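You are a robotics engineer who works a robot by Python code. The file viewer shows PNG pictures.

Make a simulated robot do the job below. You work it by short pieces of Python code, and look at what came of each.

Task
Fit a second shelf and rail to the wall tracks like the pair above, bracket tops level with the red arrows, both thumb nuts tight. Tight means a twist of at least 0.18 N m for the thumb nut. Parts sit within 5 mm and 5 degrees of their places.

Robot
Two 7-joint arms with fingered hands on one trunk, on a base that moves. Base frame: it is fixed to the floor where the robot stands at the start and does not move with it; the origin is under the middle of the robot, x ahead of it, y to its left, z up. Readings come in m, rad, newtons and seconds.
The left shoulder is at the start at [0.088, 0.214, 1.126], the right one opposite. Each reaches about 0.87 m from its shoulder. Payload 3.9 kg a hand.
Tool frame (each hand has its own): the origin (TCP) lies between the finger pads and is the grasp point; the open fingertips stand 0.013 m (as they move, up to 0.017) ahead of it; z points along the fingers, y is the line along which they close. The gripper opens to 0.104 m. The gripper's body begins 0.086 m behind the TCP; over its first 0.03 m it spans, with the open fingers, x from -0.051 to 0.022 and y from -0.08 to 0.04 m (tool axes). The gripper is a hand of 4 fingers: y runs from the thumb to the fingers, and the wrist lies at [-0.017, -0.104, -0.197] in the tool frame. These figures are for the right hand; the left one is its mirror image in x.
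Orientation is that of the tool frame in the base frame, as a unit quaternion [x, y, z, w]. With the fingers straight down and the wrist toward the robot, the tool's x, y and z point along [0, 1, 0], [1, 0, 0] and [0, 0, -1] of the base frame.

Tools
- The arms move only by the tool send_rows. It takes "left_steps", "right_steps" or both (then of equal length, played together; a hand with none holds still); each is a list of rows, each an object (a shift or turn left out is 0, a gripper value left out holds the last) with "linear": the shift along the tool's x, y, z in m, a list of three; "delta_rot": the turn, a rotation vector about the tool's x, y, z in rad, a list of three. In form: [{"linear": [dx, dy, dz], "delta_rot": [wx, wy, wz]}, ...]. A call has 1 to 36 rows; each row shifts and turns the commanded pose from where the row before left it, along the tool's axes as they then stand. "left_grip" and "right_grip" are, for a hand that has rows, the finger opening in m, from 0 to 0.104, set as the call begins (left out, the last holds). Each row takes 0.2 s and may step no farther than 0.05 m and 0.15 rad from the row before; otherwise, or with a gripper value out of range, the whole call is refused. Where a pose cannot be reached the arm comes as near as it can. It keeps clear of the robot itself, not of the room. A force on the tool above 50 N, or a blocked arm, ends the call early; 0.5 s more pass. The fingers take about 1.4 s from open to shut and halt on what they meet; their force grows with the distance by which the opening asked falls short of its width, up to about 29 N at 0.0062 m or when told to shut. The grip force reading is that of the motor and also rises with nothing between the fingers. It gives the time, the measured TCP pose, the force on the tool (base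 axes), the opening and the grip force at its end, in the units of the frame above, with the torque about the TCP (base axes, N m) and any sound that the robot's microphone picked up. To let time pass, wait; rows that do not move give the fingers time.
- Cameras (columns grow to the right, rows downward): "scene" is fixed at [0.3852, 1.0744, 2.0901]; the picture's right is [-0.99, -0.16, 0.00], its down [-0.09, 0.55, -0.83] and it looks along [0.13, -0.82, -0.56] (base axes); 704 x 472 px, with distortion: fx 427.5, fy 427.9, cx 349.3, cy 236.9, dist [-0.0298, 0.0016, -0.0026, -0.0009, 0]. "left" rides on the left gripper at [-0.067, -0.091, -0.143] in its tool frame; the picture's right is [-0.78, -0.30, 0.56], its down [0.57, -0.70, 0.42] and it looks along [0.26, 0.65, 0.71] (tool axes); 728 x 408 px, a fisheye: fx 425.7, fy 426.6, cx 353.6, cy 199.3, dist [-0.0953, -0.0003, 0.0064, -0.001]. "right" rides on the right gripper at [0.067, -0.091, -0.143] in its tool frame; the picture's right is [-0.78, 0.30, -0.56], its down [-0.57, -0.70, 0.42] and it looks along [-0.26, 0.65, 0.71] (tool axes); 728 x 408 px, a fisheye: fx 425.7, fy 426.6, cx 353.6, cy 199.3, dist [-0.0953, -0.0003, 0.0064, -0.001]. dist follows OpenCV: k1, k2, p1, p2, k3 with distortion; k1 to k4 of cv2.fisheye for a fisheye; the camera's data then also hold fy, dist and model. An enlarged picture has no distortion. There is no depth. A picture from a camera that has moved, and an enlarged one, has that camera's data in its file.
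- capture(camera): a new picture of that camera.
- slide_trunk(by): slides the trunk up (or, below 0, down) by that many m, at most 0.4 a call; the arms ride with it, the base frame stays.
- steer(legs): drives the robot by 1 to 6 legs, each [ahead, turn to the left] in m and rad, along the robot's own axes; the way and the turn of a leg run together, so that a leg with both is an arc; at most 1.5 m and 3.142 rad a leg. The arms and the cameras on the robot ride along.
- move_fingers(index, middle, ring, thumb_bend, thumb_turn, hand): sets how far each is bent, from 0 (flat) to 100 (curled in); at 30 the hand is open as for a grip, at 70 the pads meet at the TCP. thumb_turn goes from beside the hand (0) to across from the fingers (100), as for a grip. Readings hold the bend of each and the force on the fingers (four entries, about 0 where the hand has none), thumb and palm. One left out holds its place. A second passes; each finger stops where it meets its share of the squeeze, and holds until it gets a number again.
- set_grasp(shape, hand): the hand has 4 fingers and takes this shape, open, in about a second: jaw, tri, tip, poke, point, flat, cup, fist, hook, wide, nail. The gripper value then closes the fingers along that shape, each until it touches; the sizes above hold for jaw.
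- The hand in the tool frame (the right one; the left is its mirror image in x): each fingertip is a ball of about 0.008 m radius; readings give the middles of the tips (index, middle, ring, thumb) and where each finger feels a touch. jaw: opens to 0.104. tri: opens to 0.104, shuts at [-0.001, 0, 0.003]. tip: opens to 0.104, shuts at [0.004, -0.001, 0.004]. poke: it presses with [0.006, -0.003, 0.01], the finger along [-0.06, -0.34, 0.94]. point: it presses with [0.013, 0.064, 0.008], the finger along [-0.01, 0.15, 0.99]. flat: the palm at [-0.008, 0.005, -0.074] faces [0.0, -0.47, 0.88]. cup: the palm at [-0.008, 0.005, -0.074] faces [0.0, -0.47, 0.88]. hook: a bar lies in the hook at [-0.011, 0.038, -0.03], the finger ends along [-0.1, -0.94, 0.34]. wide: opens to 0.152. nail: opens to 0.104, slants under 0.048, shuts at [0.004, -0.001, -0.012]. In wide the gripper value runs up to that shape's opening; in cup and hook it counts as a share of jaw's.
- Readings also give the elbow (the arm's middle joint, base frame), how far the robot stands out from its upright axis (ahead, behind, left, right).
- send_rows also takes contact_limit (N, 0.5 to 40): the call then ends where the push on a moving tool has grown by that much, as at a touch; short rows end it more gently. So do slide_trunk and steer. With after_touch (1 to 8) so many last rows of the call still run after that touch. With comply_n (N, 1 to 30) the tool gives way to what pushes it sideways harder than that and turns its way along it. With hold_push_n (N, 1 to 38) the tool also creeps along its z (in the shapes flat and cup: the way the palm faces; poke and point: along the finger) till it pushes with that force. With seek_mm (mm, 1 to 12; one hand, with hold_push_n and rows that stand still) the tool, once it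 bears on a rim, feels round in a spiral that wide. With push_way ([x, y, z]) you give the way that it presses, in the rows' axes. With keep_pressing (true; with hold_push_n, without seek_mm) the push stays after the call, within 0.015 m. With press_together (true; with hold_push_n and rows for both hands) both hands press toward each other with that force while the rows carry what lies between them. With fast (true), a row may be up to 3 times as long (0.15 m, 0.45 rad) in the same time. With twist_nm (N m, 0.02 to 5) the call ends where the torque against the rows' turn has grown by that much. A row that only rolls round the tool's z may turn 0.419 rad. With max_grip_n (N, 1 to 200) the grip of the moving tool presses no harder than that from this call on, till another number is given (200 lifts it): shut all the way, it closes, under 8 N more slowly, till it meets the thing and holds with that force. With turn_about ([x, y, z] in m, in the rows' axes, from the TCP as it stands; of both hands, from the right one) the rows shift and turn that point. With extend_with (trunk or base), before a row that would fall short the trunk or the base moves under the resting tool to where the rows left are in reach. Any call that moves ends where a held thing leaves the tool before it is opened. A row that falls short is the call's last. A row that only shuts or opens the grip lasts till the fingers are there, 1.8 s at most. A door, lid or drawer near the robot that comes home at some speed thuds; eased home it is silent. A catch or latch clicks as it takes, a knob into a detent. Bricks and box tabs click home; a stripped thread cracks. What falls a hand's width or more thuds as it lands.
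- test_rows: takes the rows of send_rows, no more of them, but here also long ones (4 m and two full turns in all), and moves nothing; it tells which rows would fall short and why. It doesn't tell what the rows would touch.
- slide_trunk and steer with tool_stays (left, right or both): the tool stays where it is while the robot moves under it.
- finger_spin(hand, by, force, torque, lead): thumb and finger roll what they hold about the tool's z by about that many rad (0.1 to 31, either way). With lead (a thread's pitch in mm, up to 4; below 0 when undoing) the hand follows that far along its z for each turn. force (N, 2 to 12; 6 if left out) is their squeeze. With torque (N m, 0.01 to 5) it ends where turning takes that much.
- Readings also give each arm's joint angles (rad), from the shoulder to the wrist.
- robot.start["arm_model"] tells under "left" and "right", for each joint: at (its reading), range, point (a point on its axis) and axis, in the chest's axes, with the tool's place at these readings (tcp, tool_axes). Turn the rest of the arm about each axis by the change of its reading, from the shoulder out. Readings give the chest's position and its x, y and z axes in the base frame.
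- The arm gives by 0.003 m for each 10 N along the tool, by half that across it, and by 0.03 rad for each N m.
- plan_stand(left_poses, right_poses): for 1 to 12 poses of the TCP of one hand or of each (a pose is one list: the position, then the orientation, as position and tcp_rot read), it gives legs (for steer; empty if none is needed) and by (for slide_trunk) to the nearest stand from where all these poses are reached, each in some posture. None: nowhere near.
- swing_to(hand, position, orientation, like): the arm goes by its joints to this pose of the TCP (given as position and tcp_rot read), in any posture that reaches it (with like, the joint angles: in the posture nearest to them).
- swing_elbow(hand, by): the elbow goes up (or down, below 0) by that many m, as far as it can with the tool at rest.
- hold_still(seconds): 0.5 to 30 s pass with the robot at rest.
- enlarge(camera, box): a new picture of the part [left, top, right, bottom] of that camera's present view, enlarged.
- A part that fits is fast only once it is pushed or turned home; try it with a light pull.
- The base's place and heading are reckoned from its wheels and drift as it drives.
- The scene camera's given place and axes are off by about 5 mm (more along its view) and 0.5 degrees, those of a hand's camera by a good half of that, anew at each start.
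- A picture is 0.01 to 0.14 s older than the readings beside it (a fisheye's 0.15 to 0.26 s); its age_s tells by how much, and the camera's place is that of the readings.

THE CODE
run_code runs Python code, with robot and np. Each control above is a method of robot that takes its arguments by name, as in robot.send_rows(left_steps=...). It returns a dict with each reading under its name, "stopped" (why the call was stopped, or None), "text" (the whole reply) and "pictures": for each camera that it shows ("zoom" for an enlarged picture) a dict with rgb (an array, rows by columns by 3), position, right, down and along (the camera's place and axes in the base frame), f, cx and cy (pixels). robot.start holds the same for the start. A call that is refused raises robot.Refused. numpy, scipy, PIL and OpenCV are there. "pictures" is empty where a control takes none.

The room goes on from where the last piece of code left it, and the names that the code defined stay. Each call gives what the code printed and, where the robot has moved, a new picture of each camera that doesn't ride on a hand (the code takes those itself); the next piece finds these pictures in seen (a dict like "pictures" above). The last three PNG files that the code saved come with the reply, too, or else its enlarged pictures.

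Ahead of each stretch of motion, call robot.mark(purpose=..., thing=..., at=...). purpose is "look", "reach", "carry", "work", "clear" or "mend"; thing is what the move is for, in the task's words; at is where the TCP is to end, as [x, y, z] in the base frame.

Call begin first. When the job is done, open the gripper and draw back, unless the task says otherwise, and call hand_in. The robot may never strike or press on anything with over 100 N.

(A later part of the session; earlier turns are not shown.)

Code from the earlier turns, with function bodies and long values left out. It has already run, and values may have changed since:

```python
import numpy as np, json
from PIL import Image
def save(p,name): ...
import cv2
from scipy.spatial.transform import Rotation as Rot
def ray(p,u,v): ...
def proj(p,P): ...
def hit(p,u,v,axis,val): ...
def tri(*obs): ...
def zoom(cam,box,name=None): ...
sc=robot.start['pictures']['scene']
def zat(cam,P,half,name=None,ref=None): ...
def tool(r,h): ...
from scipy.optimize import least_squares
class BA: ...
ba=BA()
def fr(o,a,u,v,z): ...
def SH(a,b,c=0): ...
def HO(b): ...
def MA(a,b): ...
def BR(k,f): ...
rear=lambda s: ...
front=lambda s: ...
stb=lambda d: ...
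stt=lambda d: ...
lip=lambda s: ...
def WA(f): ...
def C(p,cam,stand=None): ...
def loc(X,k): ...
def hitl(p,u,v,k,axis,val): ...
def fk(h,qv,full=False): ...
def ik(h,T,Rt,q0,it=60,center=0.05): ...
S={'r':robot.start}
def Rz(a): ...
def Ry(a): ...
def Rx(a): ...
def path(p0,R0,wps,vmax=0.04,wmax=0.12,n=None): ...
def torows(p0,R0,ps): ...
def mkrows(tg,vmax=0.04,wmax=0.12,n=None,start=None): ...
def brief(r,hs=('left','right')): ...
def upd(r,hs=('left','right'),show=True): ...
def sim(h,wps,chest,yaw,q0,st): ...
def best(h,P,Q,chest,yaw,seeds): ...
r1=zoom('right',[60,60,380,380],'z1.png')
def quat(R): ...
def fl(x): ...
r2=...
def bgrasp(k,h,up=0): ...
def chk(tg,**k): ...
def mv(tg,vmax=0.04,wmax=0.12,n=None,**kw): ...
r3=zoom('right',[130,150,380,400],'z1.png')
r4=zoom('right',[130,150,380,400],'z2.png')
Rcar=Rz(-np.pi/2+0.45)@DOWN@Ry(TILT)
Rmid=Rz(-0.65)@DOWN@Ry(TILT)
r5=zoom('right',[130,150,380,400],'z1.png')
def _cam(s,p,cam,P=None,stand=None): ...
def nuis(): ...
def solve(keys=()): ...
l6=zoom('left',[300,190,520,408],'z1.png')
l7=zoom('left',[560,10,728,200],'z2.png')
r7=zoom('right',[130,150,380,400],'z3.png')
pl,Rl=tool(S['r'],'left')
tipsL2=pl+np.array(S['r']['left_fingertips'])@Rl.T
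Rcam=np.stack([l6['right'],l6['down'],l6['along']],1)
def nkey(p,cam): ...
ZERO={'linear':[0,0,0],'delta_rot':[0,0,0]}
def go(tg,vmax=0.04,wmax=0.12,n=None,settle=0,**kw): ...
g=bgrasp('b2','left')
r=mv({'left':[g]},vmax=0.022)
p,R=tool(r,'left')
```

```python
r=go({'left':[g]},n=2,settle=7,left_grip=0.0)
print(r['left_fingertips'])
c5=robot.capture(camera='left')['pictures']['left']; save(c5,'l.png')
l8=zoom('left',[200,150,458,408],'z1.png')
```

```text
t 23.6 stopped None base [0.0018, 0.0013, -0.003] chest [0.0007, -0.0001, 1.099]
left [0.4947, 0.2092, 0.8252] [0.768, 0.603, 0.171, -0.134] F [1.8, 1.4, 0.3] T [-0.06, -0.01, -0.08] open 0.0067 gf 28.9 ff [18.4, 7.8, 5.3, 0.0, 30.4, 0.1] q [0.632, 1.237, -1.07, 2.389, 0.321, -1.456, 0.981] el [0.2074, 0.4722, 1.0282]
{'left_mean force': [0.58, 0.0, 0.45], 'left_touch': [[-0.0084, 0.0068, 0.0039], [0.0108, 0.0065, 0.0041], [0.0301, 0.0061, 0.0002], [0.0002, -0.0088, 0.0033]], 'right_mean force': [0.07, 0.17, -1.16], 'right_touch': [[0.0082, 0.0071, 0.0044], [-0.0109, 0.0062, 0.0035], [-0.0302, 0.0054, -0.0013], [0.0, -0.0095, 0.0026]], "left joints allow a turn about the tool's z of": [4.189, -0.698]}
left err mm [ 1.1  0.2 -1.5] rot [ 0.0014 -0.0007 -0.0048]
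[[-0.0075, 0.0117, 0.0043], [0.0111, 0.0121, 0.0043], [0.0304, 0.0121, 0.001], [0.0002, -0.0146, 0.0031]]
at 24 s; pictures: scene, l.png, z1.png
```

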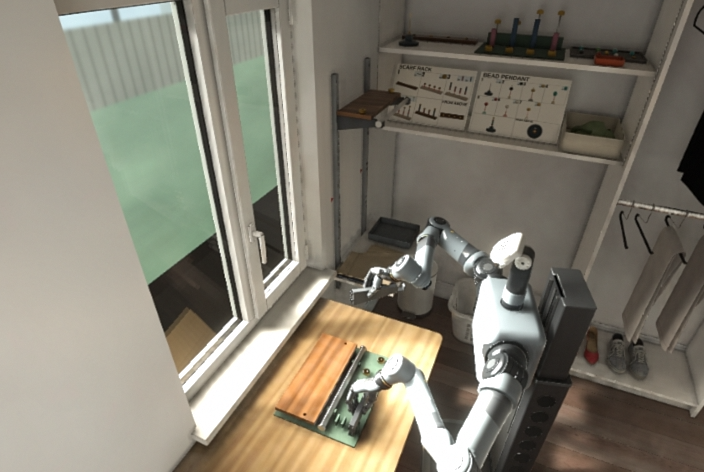

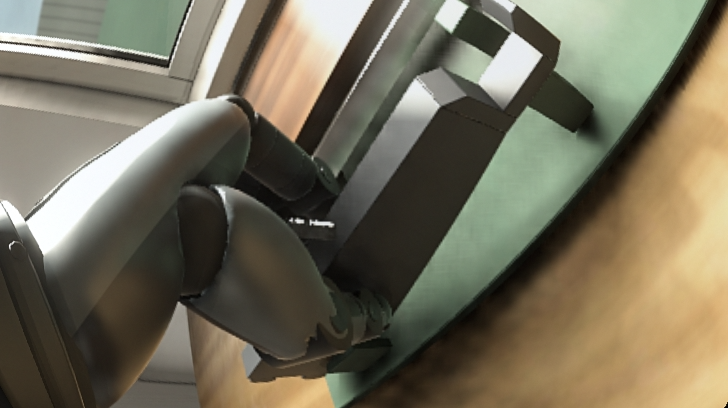

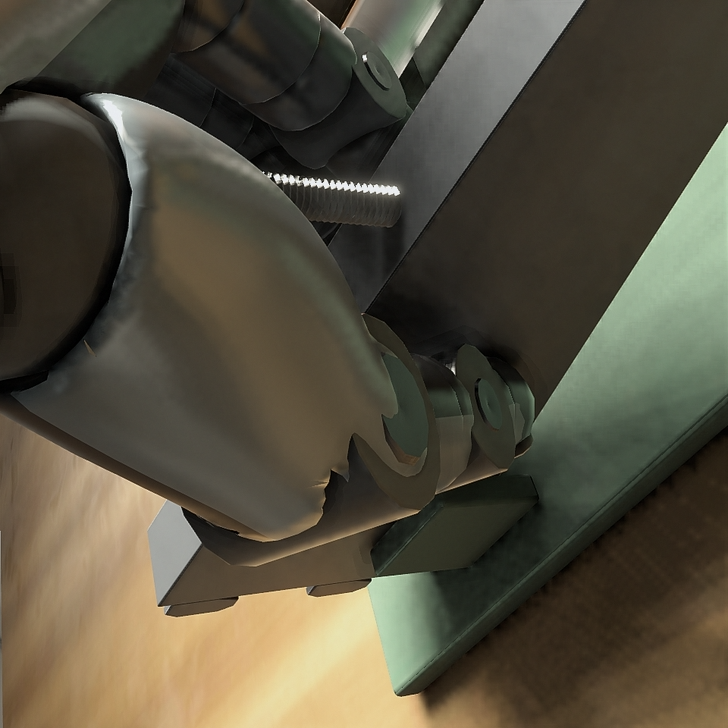

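```python
l9=zoom('left',[380,0,600,160],'z2.png')
S['leftgrasp']=dict(r)
p,R=tool(S['r'],'left')
carL=np.array([0.53,0.22,1.02])
robot.mark(purpose='carry',thing='bracket',at=fl(carL))
r=mv({'left':[(p+[0,0,0.045],R),(p+[0.012,0,0.10],R),(np.array([0.53,0.215,0.98]),Rmid),(carL,Rcar)]},vmax=0.03)
robot.mark(purpose='carry',thing='brackets',at=fl(carL+[0,0,0.14]))
upd(robot.slide_trunk(by=0.14))
# path check in wall axes
w=ba.p['wall']; b=S['r']['robot x, y, heading']
def legs_to(goal,h0,h1,hend):
    # turn in place, one arc, turn in place; headings in base frame
    b=S['r']['robot x, y, heading']; d=np.array(goal[:2])-b[:2]; ch_=np.arctan2(d[1],d[0]); L=np.linalg.norm(d)
    a=h1-ch_; return [[0,float(ch_-a-b[2])],[float(L*a/np.sin(a)) if abs(a)>1e-6 else float(L),float(2*a)],[0,float(hend-h1)]]
goalW=fr(w,w[3],-0.74,0.02,0)
legs=legs_to(goalW,None,w[3]-0.85,w[3]-0.45); print(goalW,legs)
def trace(legs,pts):
    x,y,th=S['r']['robot x, y, heading']; x0,y0,t0=x,y,th; out={k:[] for k in pts}
    for d,a in legs:
        for i in range(30):
            x+=d/30*np.cos(th+a/60); y+=d/30*np.sin(th+a/60); th+=a/30
            for k,P in pts.items(): out[k].append(loc(Rz(th-t0)@(np.array(P)-[x0,y0,0])+[x,y,0],'wall'))
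    for k,v in out.items(): v=np.array(v); print(k,'u',v[:,0].min().round(2),v[:,0].max().round(2),'v',v[:,1].min().round(2),v[:,1].max().round(2),'end',v[-1])
    print(x,y,th)
trace(legs,{'Rtcp':S['r']['right_position'],'Ltcp':S['r']['left_position'],'Rel':S['r']['right_elbow'],'Lel':S['r']['left_elbow'],'baseFR':[.27,-.23,0],'baseFL':[.27,.23,0],'baseBR':[-.24,-.23,0],'colL':[-.05,.1,0]})
```

```text
t 26.6 stopped None base [0.0018, 0.0013, -0.003] chest [0.0006, 0.001, 1.0967]
left [0.5278, 0.2205, 1.0201] [0.951, 0.22, 0.213, -0.049] F [-0.5, -0.1, -2.2] T [0.01, 0.01, 0.0] open 0.0057 gf 29.3 ff [17.1, 7.6, 4.4, 0.1, 29.3, 0.1] q [0.756, 1.709, -0.471, 2.34, 1.604, -0.908, -0.26] el [0.145, 0.5002, 1.1636]
{'left_touch': [[-0.0087, 0.0077, 0.0042], [0.0106, 0.0061, 0.0036], [0.0306, 0.0047, 0.0007], [0.0002, -0.0089, 0.0036]], 'right_touch': [[0.0078, 0.0071, 0.0037], [-0.0111, 0.0058, 0.0043], [-0.0308, 0.0053, -0.0006], [-0.0002, -0.0093, 0.0025]], "left joints allow a turn about the tool's z of": [3.142, -0.698]}
left err mm [-2.2  0.5  0.1] rot [ 0.0014 -0.004   0.0046]
t 29.1 stopped None base [0.0018, 0.0013, -0.003] chest [0.0008, -0.0003, 1.2363]
left [0.5283, 0.2215, 1.1593] [0.95, 0.222, 0.212, -0.05] F [0.2, 0.1, -1.1] T [-0.04, 0.01, 0.0] open 0.0057 gf 28.9 ff [17.1, 7.6, 4.4, 0.2, 29.2, 0.0] q [0.778, 1.717, -0.497, 2.342, 1.609, -0.899, -0.258] el [0.1448, 0.4997, 1.3029]
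right [0.5192, -0.15, 1.1702] [0.951, 0.22, 0.213, -0.046] F [-0.3, 0.1, -1.1] T [0.01, -0.01, 0.01] open 0.0073 gf 28.7 ff [15.7, 10.2, 2.7, 0.0, 28.6, 0.1] q [1.386, 1.243, -1.091, 2.429, 1.082, -1.927, 2.628] el [0.2805, -0.4336, 1.298]
{'left_touch': [[-0.0082, 0.0075, 0.0054], [0.0108, 0.0061, 0.0043], [0.0293, 0.0047, 0.0], [0.0004, -0.0087, 0.0023]], 'right_touch': [[0.0078, 0.0079, 0.0043], [-0.0105, 0.006, 0.0045], [-0.0299, 0.0055, -0.0006], [0.0001, -0.0091, 0.0026]]}
[ 0.0314 -0.4325  1.1608] [[0, -1.9005689397912233], [0.4466498495007836, 0.8017922776239876], [0, 0.3999999999999999]]
Rtcp u -1.07 -0.34 v -0.47 0.38 end [-0.3388 -0.3401  0.0094]
Ltcp u -0.7 -0.17 v -0.24 0.75 end [-0.17   -0.009  -0.0015]
Rel u -1.33 -0.52 v -0.5 0.19 end [-0.6767 -0.4927  0.1372]
Lel u -0.83 -0.27 v 0.23 0.95 end [-0.3956  0.4076  0.1421]
baseFR u -1.13 -0.57 v -0.33 0.26 end [-0.5981 -0.3045 -1.1608]
baseFL u -0.67 -0.39 v -0.03 0.71 end [-0.3993  0.1103 -1.1608]
baseBR u -1.21 -1.06 v -0.08 0.69 end [-1.058  -0.0841 -1.1608]
colL u -0.95 -0.7 v 0.12 0.54 end [-0.744   0.1314 -1.1608]
0.03139682797398913 -0.4324859642948327 -0.701776662167238
at 29 s; pictures: scene, z2.png
```

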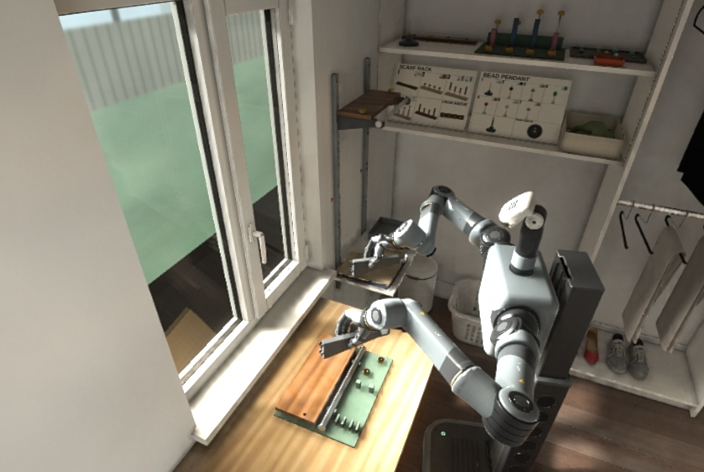

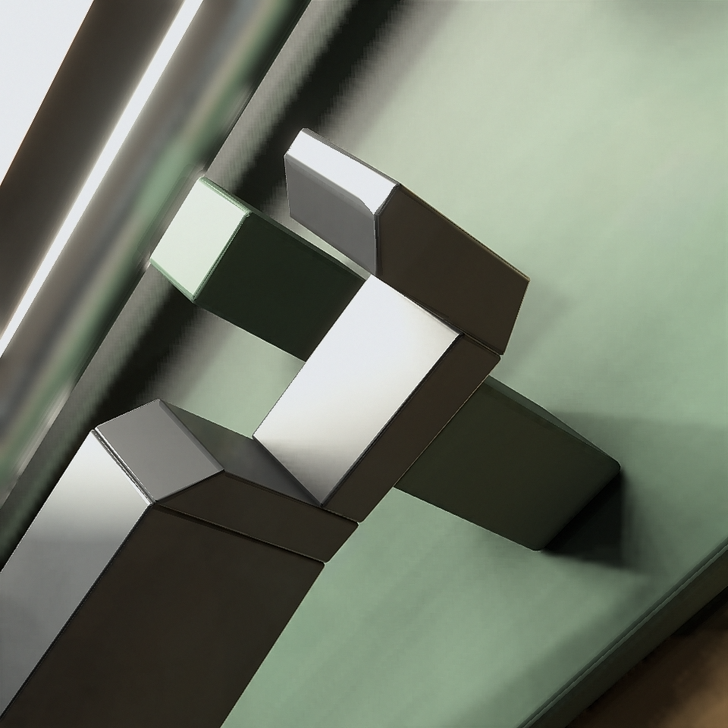

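```python
qs=C(sc,'scene')
print('ward shelf',hitl(qs,378,126,'wall',2,0.171),hitl(qs,500,143,'wall',2,0.171),hitl(qs,618,161,'wall',2,0.171))
p,R=tool(S['r'],'right')
tp=np.array([0.635,-0.095,1.165])
robot.mark(purpose='carry',thing='bracket',at=fl(tp))
r=mv({'right':[(tp,Rcar)]},vmax=0.035)
def wrist(h):
    p,R=tool(S['r'],h); return p+R@np.array([-0.017 if h=='right' else 0.017,-0.104,-0.197])
goalW=fr(w,w[3],-0.76,0.04,0)
legs=legs_to(goalW,None,w[3]-0.72,w[3]-0.42); print(goalW,legs)
def pts(): return {'Rtcp':S['r']['right_position'],'Rwr':wrist('right'),'Ltcp':S['r']['left_position'],'Rel':S['r']['right_elbow'],'Lel':S['r']['left_elbow'],'baseFR':[.27,-.23,0],'baseFL':[.27,.23,0],'baseBR':[-.24,-.23,0],'colL':[-.05,.1,0]}
trace(legs,pts())
```

```text
ward shelf [-0.0086 -0.5141  0.171 ] [-0.6339 -0.529   0.171 ] [-1.1484 -0.5264  0.171 ]
t 30.9 stopped None base [0.0018, 0.0013, -0.003] chest [0.0006, -0.0006, 1.2387]
right [0.6352, -0.0962, 1.1647] [0.952, 0.218, 0.21, -0.05] F [0.7, -0.4, -1.6] T [0.0, -0.06, 0.02] open 0.0073 gf 29.0 ff [15.8, 10.2, 2.8, 0.0, 28.7, 0.1] q [1.477, 0.901, -1.213, 1.92, 0.948, -1.833, 2.482] el [0.3447, -0.3563, 1.2836]
{'left_touch': [[-0.0083, 0.0064, 0.0048], [0.0105, 0.0067, 0.0047], [0.0298, 0.0053, 0.0], [0.0003, -0.0083, 0.004]], 'right_touch': [[0.0081, 0.0066, 0.0048], [-0.0113, 0.0056, 0.0037], [-0.03, 0.0049, 0.0], [0.0007, -0.0088, 0.0033]], "right joints allow a turn about the tool's z of": [0.524, -1.92]}
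right err mm [ 0.2 -1.2 -0.3] rot [0.0027 0.0027 0.001 ]
[ 0.017  -0.4081  1.1608] [[0, -2.0925548984752598], [0.4320834807738356, 1.1237782363080242], [0, 0.29999999999999993]]
Rtcp u -1.14 -0.22 v -0.47 0.45 end [-0.2204 -0.3057  0.0039]
Rwr u -1.06 -0.32 v -0.33 0.48 end [-0.3223 -0.2057  0.1758]
Ltcp u -0.81 -0.19 v -0.22 0.74 end [-0.1903  0.0279 -0.0012]
Rel u -1.31 -0.47 v -0.45 0.2 end [-0.5913 -0.4259  0.1228]
Lel u -0.83 -0.33 v 0.16 0.95 end [-0.4282  0.4379  0.1455]
baseFR u -1.17 -0.57 v -0.31 0.25 end [-0.6085 -0.2801 -1.1608]
baseFL u -0.73 -0.41 v 0.02 0.71 end [-0.4221  0.1405 -1.1608]
baseBR u -1.21 -1.04 v -0.07 0.73 end [-1.0748 -0.0736 -1.1608]
colL u -0.95 -0.73 v 0.15 0.54 end [-0.7674  0.1512 -1.1608]
0.017009909529162058 -0.4081450655112739 -0.6717766621672326
at 31 s; pictures: scene
```

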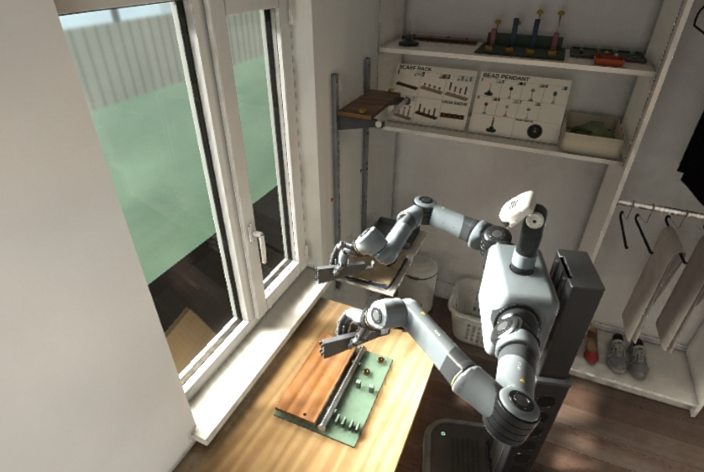

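```python
goalW=fr(w,w[3],-0.74,0.075,0)
legs=legs_to(goalW,None,w[3]-0.80,w[3]-0.45); print(goalW,legs)
trace(legs,pts())
robot.mark(purpose='carry',thing='brackets',at=fl(fr(w,w[3],-0.2,-0.29,0)))
upd(robot.steer(legs=legs))
upd(robot.hold_still(seconds=0.5),show=False)
c6=robot.capture(camera='right')['pictures']['right']; save(c6,'r.png')
c7=robot.capture(camera='left')['pictures']['left']; save(c7,'l.png')
for h in ('left','right'): print(h,loc(S['r'][h+'_position'],'wall'),loc(S['r'][h+'_elbow'],'wall'))
```

```text
[ 0.0451 -0.3792  1.1608] [[0, -1.8602111157339627], [0.3936743132851281, 0.811434453566727], [0, 0.34999999999999987]]
Rtcp u -1.0 -0.21 v -0.45 0.46 end [-0.211  -0.2867  0.0039]
Rwr u -0.94 -0.31 v -0.32 0.48 end [-0.3098 -0.1837  0.1758]
Ltcp u -0.68 -0.17 v -0.17 0.75 end [-0.1709  0.0458 -0.0012]
Rel u -1.25 -0.47 v -0.42 0.15 end [-0.5854 -0.3957  0.1228]
Lel u -0.83 -0.28 v 0.27 0.95 end [-0.3964  0.4628  0.1455]
baseFR u -1.12 -0.57 v -0.28 0.26 end [-0.5981 -0.2495 -1.1608]
baseFL u -0.66 -0.39 v 0.04 0.71 end [-0.3993  0.1653 -1.1608]
baseBR u -1.21 -1.06 v -0.03 0.68 end [-1.058  -0.0291 -1.1608]
colL u -0.95 -0.71 v 0.18 0.54 end [-0.744   0.1864 -1.1608]
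0.04509914185264859 -0.3792187292906154 -0.7017766621672352
t 39.4 stopped None base [0.0217, -0.387, -0.736] chest [0.0239, -0.3865, 1.2388]
left [0.5639, -0.579, 1.1608] [0.967, -0.135, 0.215, 0.031] F [-0.5, 0.4, -1.1] T [-0.02, 0.01, 0.0] open 0.0051 gf 28.8 ff [18.1, 6.3, 5.0, 0.0, 29.3, 0.0] q [0.773, 1.719, -0.496, 2.346, 1.6, -0.892, -0.253] el [0.4674, -0.1146, 1.3079]
right [0.43, -0.8856, 1.1646] [0.966, -0.14, 0.214, 0.031] F [0.8, 0.1, -3.0] T [-0.02, -0.05, 0.0] open 0.0076 gf 29.0 ff [14.8, 9.9, 1.8, 0.0, 26.4, 0.1] q [1.473, 0.901, -1.21, 1.922, 0.942, -1.834, 2.48] el [0.0401, -0.8814, 1.2837]
{'left_touch': [[-0.0082, 0.0071, 0.0051], [0.0111, 0.0058, 0.004], [0.0296, 0.0052, 0.0], [-0.0006, -0.0105, 0.0033]], 'right_touch': [[0.0081, 0.0081, 0.0034], [-0.0115, 0.0061, 0.0044], [-0.0312, 0.005, -0.0007], [0.0001, -0.0087, 0.0032]]}
{'left_mean force': [0.24, -0.08, -1.63], 'left_touch': [[-0.0079, 0.0073, 0.0047], [0.0109, 0.0063, 0.0036], [0.0295, 0.005, 0.0], [0.0, -0.0098, 0.0032]], 'right_mean force': [0.23, -0.22, -1.56], 'right_touch': [[0.008, 0.0084, 0.003], [-0.0108, 0.0062, 0.0044], [-0.03, 0.0056, -0.0015], [-0.0009, -0.0087, 0.0035]]}
left [-0.1879  0.0102  0.    ] [-0.3969  0.4365  0.1471]
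right [-0.2411 -0.3201  0.0036] [-0.6197 -0.4126  0.1229]
at 40 s; pictures: scene, r.png, l.png
```

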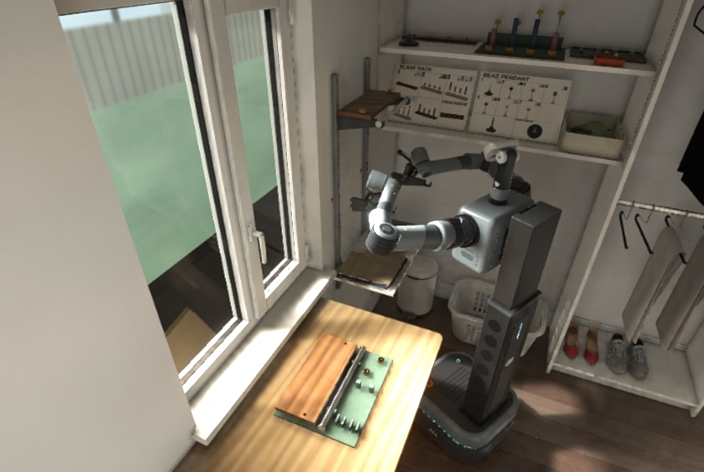

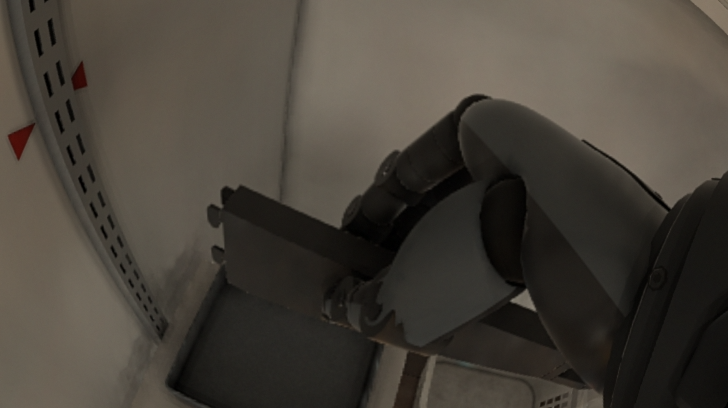

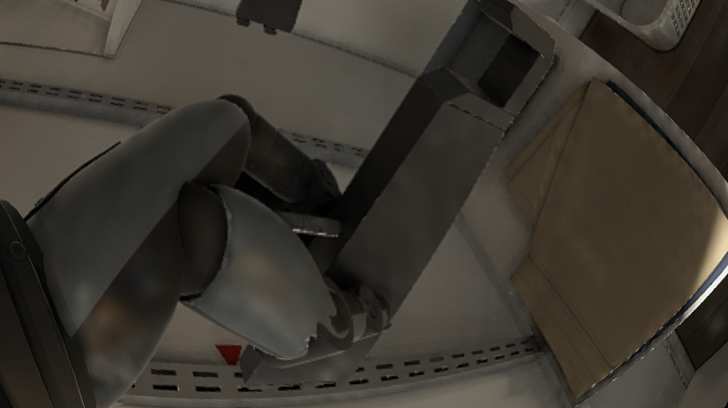

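```python
def bright(p,g=0.6):
    a=np.asarray(p['rgb']).astype(float)/255; a=np.clip(a/np.percentile(a,99.5),0,1)**g; return (a*255).astype(np.uint8)
def show(p,name,q=None,segs=None,ptsl=None,g=0.7):
    im=np.ascontiguousarray(bright(p,g))
    if segs is not None:
        for A,B in segs:
            uv=proj(q,[A,B]); d=(np.array([A,B])-q['position'])@q['along']
            if d.min()>0.01 and np.abs(uv).max()<5000: cv2.line(im,tuple((uv[0]*16).round().astype(int)),tuple((uv[1]*16).round().astype(int)),(0,255,0),1,cv2.LINE_AA,4)
    if ptsl is not None:
        for uv in proj(q,ptsl):
            if np.abs(uv).max()<5000: cv2.circle(im,tuple((uv*16).round().astype(int)),32,(255,0,255),-1,cv2.LINE_AA,4)
    Image.fromarray(im).save(name)
ra=zoom('right',[0,20,170,220]); show(ra,'z1.png')
rb=zoom('right',[180,150,400,370]); show(rb,'z2.png')
rc=zoom('right',[440,270,620,408]); show(rc,'z3.png')
for z in (ra,rb,rc): print(z['f'],z['cx'],z['cy'])
```

```text
721.0 1067.1 607.5
1219.6 584.0 154.1
1054.7 -220.6 -97.0
at 40 s; pictures: z1.png, z2.png, z3.png
```

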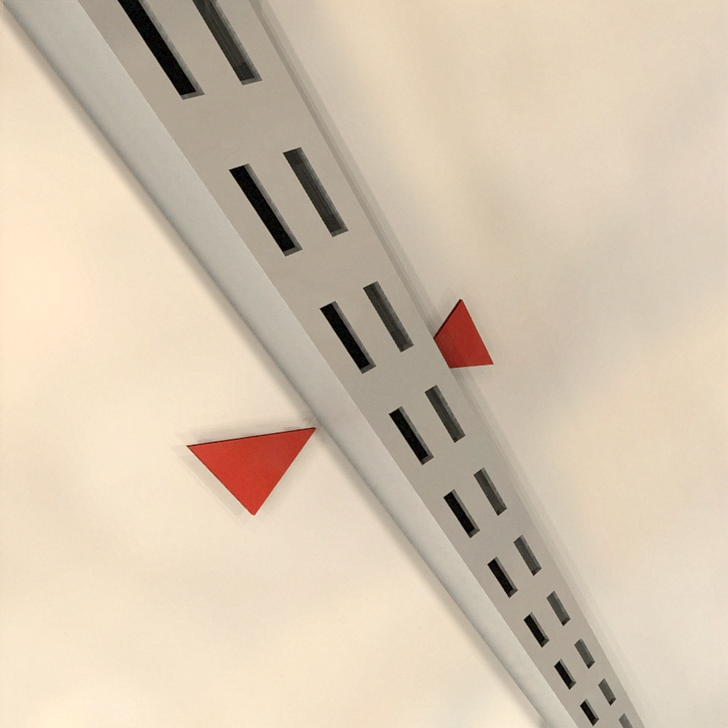

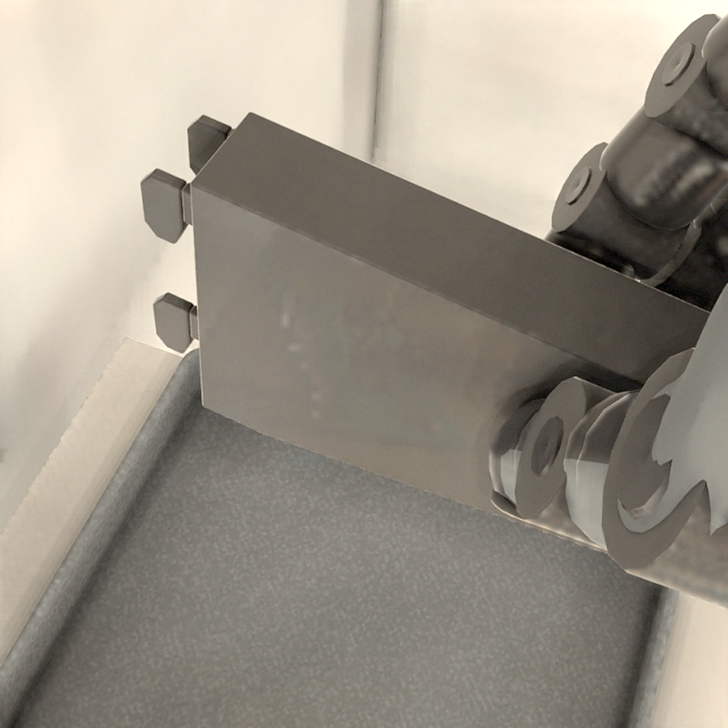

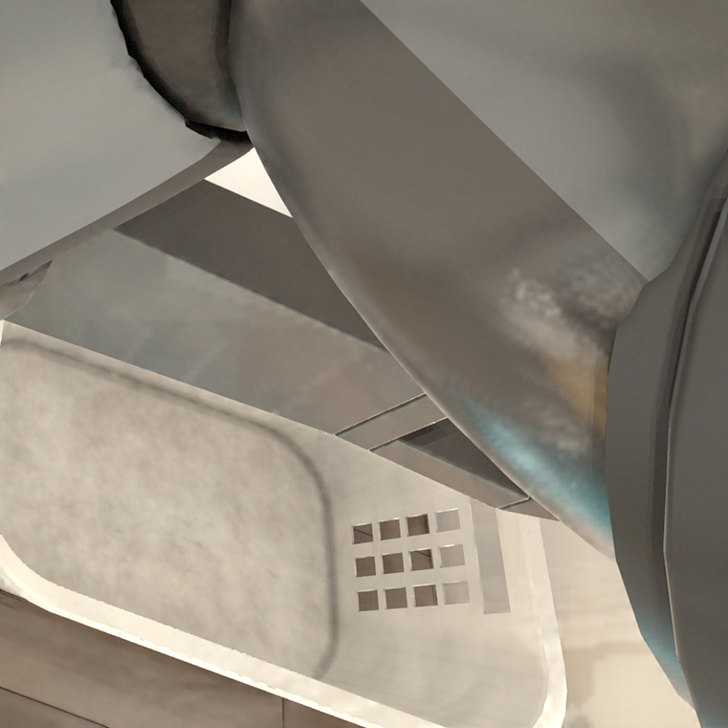

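```python
def Tm(x):
    T=np.eye(4); T[:3,:3]=Rot.from_rotvec(x[3:6]).as_matrix(); T[:3,3]=x[:3]; return T
def TRp(R,p):
    T=np.eye(4); T[:3,:3]=R; T[:3,3]=p; return T
def ap(T,X): return np.atleast_2d(np.array(X,float))@T[:3,:3].T+T[:3,3]
def pnp(T0,pts_,lines=(),sig=(.01,.01,.01,.1,.1,.1),pr=True):
    # pts_: (q,X,uv); lines: (q,A,B,uv)
    def res(x):
        T=T0@Tm(x); o=[x/np.array(sig)]
        for q,X,uv in pts_: o.append((proj(q,ap(T,X))[0]-uv)/1.0)
        for q,A,B,uv in lines:
            a,b=proj(q,ap(T,[A,B])); d=(b-a)/np.linalg.norm(b-a); o.append([(uv[0]-a[0])*d[1]-(uv[1]-a[1])*d[0]])
        return np.concatenate(o)
    r=least_squares(res,np.zeros(6),x_scale=0.01,loss='soft_l1',f_scale=2)
    if pr: print('delta',r.x,'sd',np.sqrt(np.diag(np.linalg.inv(r.jac.T@r.jac))),'res',r.fun[6:].round(1))
    return T0@Tm(r.x)
def hitT(q,uv,T,axis,val):
    o,d=ray(q,*uv); Ti=np.linalg.inv(T); ol=ap(Ti,o)[0]; dl=Ti[:3,:3]@d
    return ol+dl*(val-ol[axis])/dl[axis]
hw=0.0079
def Tb(k): return TRp(Rz(ba.p[k][3]+np.pi/2),ba.p[k][:3])
q8,q9=C(l8,'left'),C(l9,'left')
T=pnp(Tb('b2'),[(q9,(-.1677,hw,0),(154,503)),(q9,(-.1677,-hw,0),(93,431)),(q9,(-.2028,hw,-.0018),(398,183)),(q9,(-.2028,-hw,-.0018),(305,128)),(q8,(0,hw,0),(158,606)),(q8,(0,-hw,0),(148,531))],
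   [(q8,(0,hw,0),(-.16,hw,0),(367,310)),(q8,(0,hw,0),(-.16,hw,0),(582,0)),(q8,(0,-hw,0),(-.16,-hw,0),(484,0))],sig=(.002,.002,.002,.005,.005,.005))
for n,uv in [('cham',(223,471)),('floor in',(324,506)),('floor out',(462,333)),('body bot',(324,563)),('blk bot',(358,523)),('floor bot',(500,357)),('lip bot',(529,279)),('lip in',(377,212)),('lower edge',(222,727))]: print(n,hitT(q9,uv,T,1,hw))
for n,uv in [('lower edge',(536,412)),('lower edge',(727,127)),('rear edge',(370,579))]: print(n,hitT(q8,uv,T,1,hw))
TbL_grasp=T
q=C(r4,'right')
T=pnp(Tb('b2'),[(q,(0,hw,0),(160,446)),(q,(0,-hw,0),(225,353))],sig=(.001,.001,.001,.003,.003,.003))
q=C(r3,'right')
T=pnp(Tb('b1'),[(q,(0,hw,0),(346,184)),(q,(0,-hw,0),(387,121))],[(q,(0,hw,0),(-.16,hw,0),(727,323)),(q,(0,-hw,0),(-.16,-hw,0),(727,243))],sig=(.002,.002,.002,.003,.003,.003))
print('rear bot',hitT(q,(366,346),T,1,hw))
for uv in [(305,181),(309,205),(329,227),(341,219),(340,188),(313,178),(321,271),(325,293),(343,308),(353,302)]: print('hook',hitT(q,uv,T,1,0.007))
```

```text
delta [ 0.0009  0.0007  0.0023  0.0015 -0.0027  0.0026] sd [0.0001 0.0002 0.0001 0.0044 0.0013 0.0015] res [-1.3  0.6  0.6 -2.5  0.2  0.1 -2.  -0.5 -0.9  0.7  0.1 -1.8  0.2  3.9  1.7]
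cham [-0.1737  0.0079 -0.0055]
floor in [-0.1743  0.0079 -0.0219]
floor out [-0.1958  0.0079 -0.0214]
body bot [-0.1681  0.0079 -0.0286]
blk bot [-0.174   0.0079 -0.0286]
floor bot [-0.1958  0.0079 -0.0287]
lip bot [-0.2028  0.0079 -0.0241]
lip in [-0.2002  0.0079 -0.0018]
lower edge [-0.141   0.0079 -0.035 ]
lower edge [-0.0685  0.0079 -0.0491]
lower edge [-0.1407  0.0079 -0.0353]
rear edge [-0.0021  0.0079 -0.0467]
delta [ 0.0002 -0.0002 -0.0005  0.0002 -0.      0.    ] sd [0.0004 0.0003 0.0008 0.003  0.003  0.0029] res [-0.3  0.7  0.4 -0.8]
delta [ 0.0002 -0.0003 -0.0006  0.      0.0017  0.0036] sd [0.0005 0.0008 0.0013 0.003  0.0029 0.0026] res [-0.5 -0.4  0.9 -0.4  0.5  0.3]
rear bot [ 0.0001  0.0079 -0.064 ]
hook [ 0.0089  0.007  -0.0056]
hook [ 0.009   0.007  -0.0134]
hook [ 0.0055  0.007  -0.0188]
hook [ 0.0026  0.007  -0.0142]
hook [ 0.0019  0.007  -0.0036]
hook [ 0.0071  0.007  -0.0036]
hook [ 0.0091  0.007  -0.0379]
hook [ 0.0091  0.007  -0.0472]
hook [ 0.0052  0.007  -0.0512]
hook [ 0.0025  0.007  -0.0465]
at 40 s; pictures: none, as the robot has not moved
```

```python
TD=0.021
def Ttrack(i):
    w=ba.p['wall']; return TRp(Rz(w[3]),fr(w,w[3],-TD,-0.34*i,0))
qa,qb,qc=C(ra,'right'),C(rb,'right'),C(rc,'right')
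G=dict(yo=0.0078,yi=0.0042,zt=0.0067,zb=-0.0123)
def SL(k,side,c):
    yl,yr=(G['yo'],G['yi']) if side=='L' else (-G['yi'],-G['yo'])
    return (0,yl if c[1]=='L' else yr,(G['zt'] if c[0]=='T' else G['zb'])+0.032*k)
print(proj(qa,ap(Ttrack(1),[SL(0,'L','TL'),SL(1,'L','TL'),(TD,0.016,0)])))
obsA={(2,'L'):{'TL':(229,169),'TR':(248,163),'BR':(303,249),'BL':(286,255)},(2,'R'):{'TL':(283,153),'TR':(301,147),'BR':(348,230),'BL':(332,237)},
(1,'L'):{'TL':(319,308),'TR':(334,301),'BR':(376,367),'BL':(362,374)},(1,'R'):{'TL':(363,288),'TR':(378,281),'BR':(414,346),'BL':(402,352)},
(0,'L'):{'TL':(389,413),'TR':(401,407),'BR':(434,459),'BL':(422,465)},(0,'R'):{'TL':(425,392),'TR':(437,385),'BR':(465,437),'BL':(455,443)},
(-1,'L'):{'TL':(443,495),'TR':(454,489),'BR':(480,531),'BL':(470,537)},(-1,'R'):{'TL':(473,474),'TR':(483,468),'BR':(507,510),'BL':(498,515)},
(-2,'L'):{'TL':(487,562),'BL':(510,598)},(3,'L'):{'BL':(182,99),'BR':(204,95)},(3,'R'):{'BL':(245,84),'BR':(263,80)}}
P_=[(qa,SL(k,s,c),uv) for (k,s),d in obsA.items() for c,uv in d.items()]
TtR=pnp(Ttrack(1),P_,sig=(.03,.03,.01,.005,.005,.05))
for (k,s),d in obsA.items(): print(k,s,[(c,(hitT(qa,uv,TtR,0,0)[1:]-[0,0.032*k]).round(4)) for c,uv in d.items()])
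for dd in (0.019,0.021,0.023): print(dd,[hitT(qa,uv,TtR,0,dd) for uv in [(316,428),(187,445),(254,516),(461,299),(493,364)]])
```

```text
[[321.6311 432.4623]
 [239.6075 323.5806]
 [238.3645 445.1175]]
delta [-0.0064 -0.0141 -0.0005 -0.0025 -0.0004 -0.0271] sd [0.0004 0.0003 0.0003 0.0021 0.0033 0.0083] res [ 0.4 -0.5 -1.5  0.3 -1.8  0.9  0.3  0.8  1.5 -1.1 -0.9  0.2  0.1  1.3  2.5 -0.3  1.  -0.6 -0.3  0.2 -0.8 -0.2  1.  -0.6  1.2 -0.8 -1.2  0.5 -0.3
  0.   0.4  0.1 -0.   0.1 -0.8 -0.6 -1.2 -1.   0.6 -0.3  0.6 -0.6 -0.9  0.2  0.3 -0.7  0.8 -0.3  0.2  1.3 -1.2  0.5 -1.  -0.   0.3  0.8  1.3  0.1
  0.2 -0.3 -0.1 -0.8  0.7  0.6  0.   1.5 -0.8 -0.5  2.  -0.2 -1.1 -0.6 -0.1  0.6 -1.   0.6]
2 L [('TL', array([0.0079, 0.0066])), ('TR', array([0.0039, 0.0067])), ('BR', array([ 0.0037, -0.0123])), ('BL', array([ 0.0078, -0.0121]))]
2 R [('TL', array([-0.0038,  0.0066])), ('TR', array([-0.008 ,  0.0067])), ('BR', array([-0.0079, -0.012 ])), ('BL', array([-0.0036, -0.0122]))]
1 L [('TL', array([0.0081, 0.0067])), ('TR', array([0.0041, 0.0067])), ('BR', array([ 0.004 , -0.0124])), ('BL', array([ 0.0081, -0.0123]))]
1 R [('TL', array([-0.0038,  0.0066])), ('TR', array([-0.0081,  0.0067])), ('BR', array([-0.0079, -0.0123])), ('BL', array([-0.0041, -0.0122]))]
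0 L [('TL', array([0.0078, 0.0067])), ('TR', array([0.0041, 0.0064])), ('BR', array([ 0.0041, -0.0128])), ('BL', array([ 0.008 , -0.0123]))]
0 R [('TL', array([-0.004 ,  0.0066])), ('TR', array([-0.0081,  0.0066])), ('BR', array([-0.0076, -0.0124])), ('BL', array([-0.0039, -0.0123]))]
-1 L [('TL', array([0.0076, 0.0071])), ('TR', array([0.0038, 0.0066])), ('BR', array([ 0.0039, -0.0126])), ('BL', array([ 0.0077, -0.012 ]))]
-1 R [('TL', array([-0.0039,  0.007 ])), ('TR', array([-0.0077,  0.0067])), ('BR', array([-0.0077, -0.0126])), ('BL', array([-0.0041, -0.0119]))]
-2 L [('TL', array([0.0075, 0.0072])), ('BL', array([ 0.0077, -0.0127]))]
3 L [('BL', array([ 0.0081, -0.0123])), ('BR', array([ 0.0041, -0.0124]))]
3 R [('BL', array([-0.0043, -0.0122])), ('BR', array([-0.008 , -0.0122]))]
0.019 [array([ 0.019 ,  0.0164, -0.0003]), array([0.019 , 0.0421, 0.0117]), array([ 0.019 ,  0.0422, -0.0129]), array([ 0.019 , -0.0403,  0.0127]), array([ 0.019 , -0.0404, -0.0112])]
0.021 [array([ 0.021 ,  0.0155, -0.0018]), array([0.021 , 0.0414, 0.0104]), array([ 0.021 ,  0.0415, -0.0144]), array([ 0.021 , -0.0417,  0.0114]), array([ 0.021 , -0.0418, -0.0127])]
0.023 [array([ 0.023 ,  0.0146, -0.0032]), array([0.023 , 0.0407, 0.0091]), array([ 0.023 ,  0.0408, -0.016 ]), array([ 0.023 , -0.0431,  0.01  ]), array([ 0.023 , -0.0432, -0.0142])]
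at 40 s; pictures: none, as the robot has not moved
```

```python
from scipy.ndimage import map_coordinates, gaussian_filter
G.update(yo=0.008,yi=0.004); TD=0.0205
def edgefit(T0,items,sig=(.005,.005,.005,.05,.05,.05),rad=(6,3,2),pts_=(),pr=True):
    # items: (pic,q,A,B) visible model edges
    T=T0; gs={}
    for p,q,A,B in items:
        if id(p) not in gs: gs[id(p)]=gaussian_filter(np.log(np.asarray(p['rgb']).astype(float).mean(2)+6),0.7)
    x=np.zeros(6)
    for rd in rad:
        M=[]
        for p,q,A,B in items:
            g=gs[id(p)]; A=np.array(A,float); B=np.array(B,float); a,b=proj(q,ap(T,[A,B])); L=np.linalg.norm(b-a)
            if not np.isfinite(L) or L<6: continue
            n=int(min(25,max(2,L/10))); d=(b-a)/L; nr=np.array([-d[1],d[0]])
            X=A+(B-A)*np.linspace(.12,.88,n)[:,None]; U=proj(q,ap(T,X)); s=np.arange(-rd-1,rd+1.01,0.25)
            for Xi,u in zip(X,U):
                if not(8<u[0]<g.shape[1]-8 and 8<u[1]<g.shape[0]-8): continue
                pr_=np.mean([map_coordinates(g,[u[1]+s*nr[1]+k*d[1],u[0]+s*nr[0]+k*d[0]],order=1) for k in (-1.5,0,1.5)],0)
                gr=np.abs(np.gradient(pr_))[4:-4]; i=gr.argmax()
                if gr[i]>0.004 and 0<i<len(gr)-1: M.append((q,Xi,u+s[4+i]*nr,nr))
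        grp={}
        for m in M: grp.setdefault(id(m[0]),[]).append(m)
        grp=[(v[0][0],np.array([m[1] for m in v]),np.array([m[2] for m in v]),np.array([m[3] for m in v])) for v in grp.values()]
        def res(x):
            Tt=T0@Tm(x); o=[x/np.array(sig)]
            for q,X,U,N in grp: o.append(((proj(q,ap(Tt,X))-U)*N).sum(1))
            for q,X,uv in pts_: o.append(proj(q,ap(Tt,X))[0]-uv)
            return np.concatenate(o)
        r=least_squares(res,x,x_scale=0.01,loss='cauchy',f_scale=1.0); x=r.x; T=T0@Tm(x)
    if pr: print('n',len(M),'med',np.median(np.abs(r.fun[6:])).round(2),'delta',x,'sd',np.sqrt(np.diag(np.linalg.inv(r.jac.T@r.jac))))
    return T
def slotsegs(ks):
    o=[]
    for k in ks:
        for s in 'LR':
            c=[SL(k,s,x) for x in ('TL','TR','BR','BL')]; o+=[(c[i],c[(i+1)%4]) for i in range(4)]
    return o
HK=[(0.0022,-0.0036),(0.0071,-0.0036),(0.009,-0.0056),(0.009,-0.0134),(0.0055,-0.0188),(0.0025,-0.0143)]
def brsegs():
    o=[((0,hw,0),(-.1677,hw,0)),((0,-hw,0),(-.1677,-hw,0)),((0,hw,0),(0,-hw,0)),((0,hw,0),(0,hw,-.064)),((-.1677,hw,0),(-.1677,-hw,0)),((-.1677,hw,0),(-.168,hw,-.0286)),((-.168,hw,-.0286),(-.1958,hw,-.0287)),((-.0685,hw,-.0491),(-.168,hw,-.0295)),
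       ((-.1743,hw,-.0217),(-.1958,hw,-.0217)),((-.1743,-hw,-.0217),(-.1958,-hw,-.0217)),((-.2028,hw,-.0018),(-.2028,hw,-.0241)),((-.2028,hw,-.0018),(-.2028,-hw,-.0018))]
    for y,dz in ((.007,0),(.007,-.032),(-.005,0)):
        o+=[((HK[i][0],y,HK[i][1]+dz),(HK[i+1][0],y,HK[i+1][1]+dz)) for i in range(5)]
    return o
def W(T,segs): return [(ap(T,a)[0],ap(T,b)[0]) for a,b in segs]
def TT(h): p,R=tool(S['r'],h); return TRp(R,p)
Tg0=np.linalg.inv(TRp(bgrasp('b1','right')[1],bgrasp('b1','right')[0]))@Tb('b1')
TbR=pnp(TT('right')@Tg0,[(qb,(0,-hw,0),(249,112)),(qb,(0,hw,0),(192,183)),(qb,(0,hw,-.064),(203,406)),(qc,(-.168,hw,-.0286),(333,434)),(qc,(-.174,hw,-.0286),(370,450)),(qc,(-.1958,hw,-.0287),(498,509))],
  [(qb,(0,-hw,0),(-.16,-hw,0),(545,240)),(qc,(0,hw,0),(-.16,hw,0),(115,228)),(qc,(0,hw,0),(-.16,hw,0),(385,350)),(qc,(0,-hw,0),(-.16,-hw,0),(205,180))],sig=(.004,.002,.004,.1,.1,.1))
def brR(pb,qb,pc,qc):
    it=[(pb,qb,(0,hw,0),(-.055,hw,0)),(pb,qb,(0,-hw,0),(-.04,-hw,0)),(pb,qb,(0,hw,0),(0,-hw,0)),(pb,qb,(0,hw,-.02),(0,hw,-.064))]
    it+=[(pc,qc,(-.12,hw,0),(-.145,hw,0)),(pc,qc,(-.115,-hw,0),(-.125,-hw,0)),(pc,qc,(-.168,hw,-.0286),(-.168,hw,-.012)),(pc,qc,(-.168,hw,-.0286),(-.1958,hw,-.0287))]
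    return it
TbR=edgefit(TbR,brR(rb,qb,rc,qc),sig=(.001,.001,.001,.02,.02,.02),rad=(3,2))
TtR=edgefit(TtR,[(ra,qa,a,b) for a,b in slotsegs(range(-4,4))],sig=(.002,.002,.002,.005,.005,.03),rad=(2,2))
def rel(Tt,Tb_):
    D=np.linalg.inv(Tt)@Tb_; print('bracket in track frame mm',(D[:3,3]*1e3).round(2),'rot deg',np.degrees(Rot.from_matrix(D[:3,:3]).as_rotvec()).round(2)); return D
D=rel(TtR,TbR); print('track rot',Rot.from_matrix(TtR[:3,:3]).as_rotvec(),TtR[:3,3])
show(rb,'z1.png',qb,W(TbR,brsegs())); show(rc,'z2.png',qc,W(TbR,brsegs())); show(ra,'z3.png',qa,W(TtR,slotsegs(range(-4,4))))
```

```text
delta [ 0.0012 -0.0047  0.0007  0.0417 -0.0084 -0.0619] sd [0.0003 0.0004 0.0005 0.0044 0.004  0.0025] res [ 1.7 -0.8 -1.6 -1.   0.5  1.6  1.7 -0.4 -0.5 -0.4 -0.4 -0.4  0.4  1.7  0.8 -0.6]
n 108 med 0.53 delta [-0.0001  0.0005  0.0004 -0.0007 -0.002   0.0023] sd [0.0002 0.0002 0.0003 0.0035 0.0027 0.0015]
n 229 med 0.27 delta [ 0.0004 -0.0002 -0.0001 -0.0004  0.0009  0.018 ] sd [0.0004 0.0002 0.0002 0.0012 0.002  0.0057]
bracket in track frame mm [-151.41   26.33   20.41] rot deg [ 2.5  -0.64 -4.96]
track rot [-0.0028  0.0009 -0.2609] [ 0.6287 -0.9726  1.1601]
at 40 s; pictures: z1.png, z2.png, z3.png
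```

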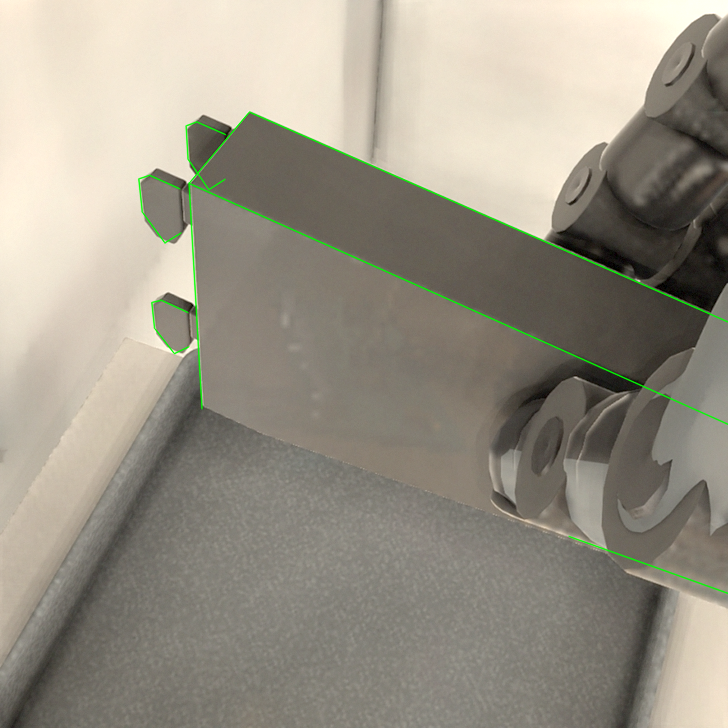

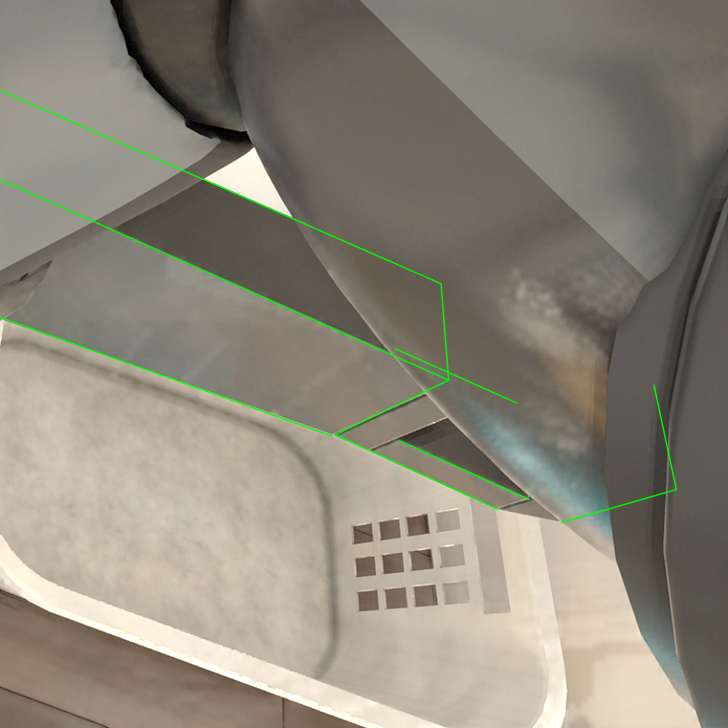

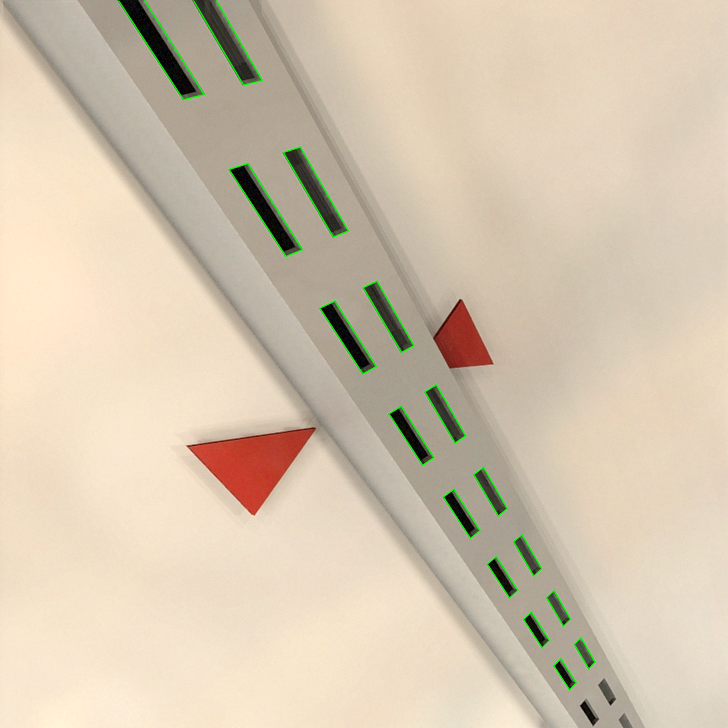

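```python
la=zoom('left',[120,300,400,408]); lb=zoom('left',[380,0,600,160]); lc=zoom('left',[200,150,458,408])
qla,qlb,qlc=C(la,'left'),C(lb,'left'),C(lc,'left')
pg,Rg=tool(S['leftgrasp'],'left')
TbL=TT('left')@np.linalg.inv(TRp(Rg,pg))@TbL_grasp
TtL=TtR@TRp(np.eye(3),[0,0.34,0])
show(la,'z1.png',qla,W(TtL,slotsegs(range(-8,3))));show(lb,'z2.png',qlb,W(TbL,brsegs()));show(lc,'z3.png',qlc,W(TbL,brsegs()))
```

```text
at 40 s; pictures: z1.png, z2.png, z3.png
```

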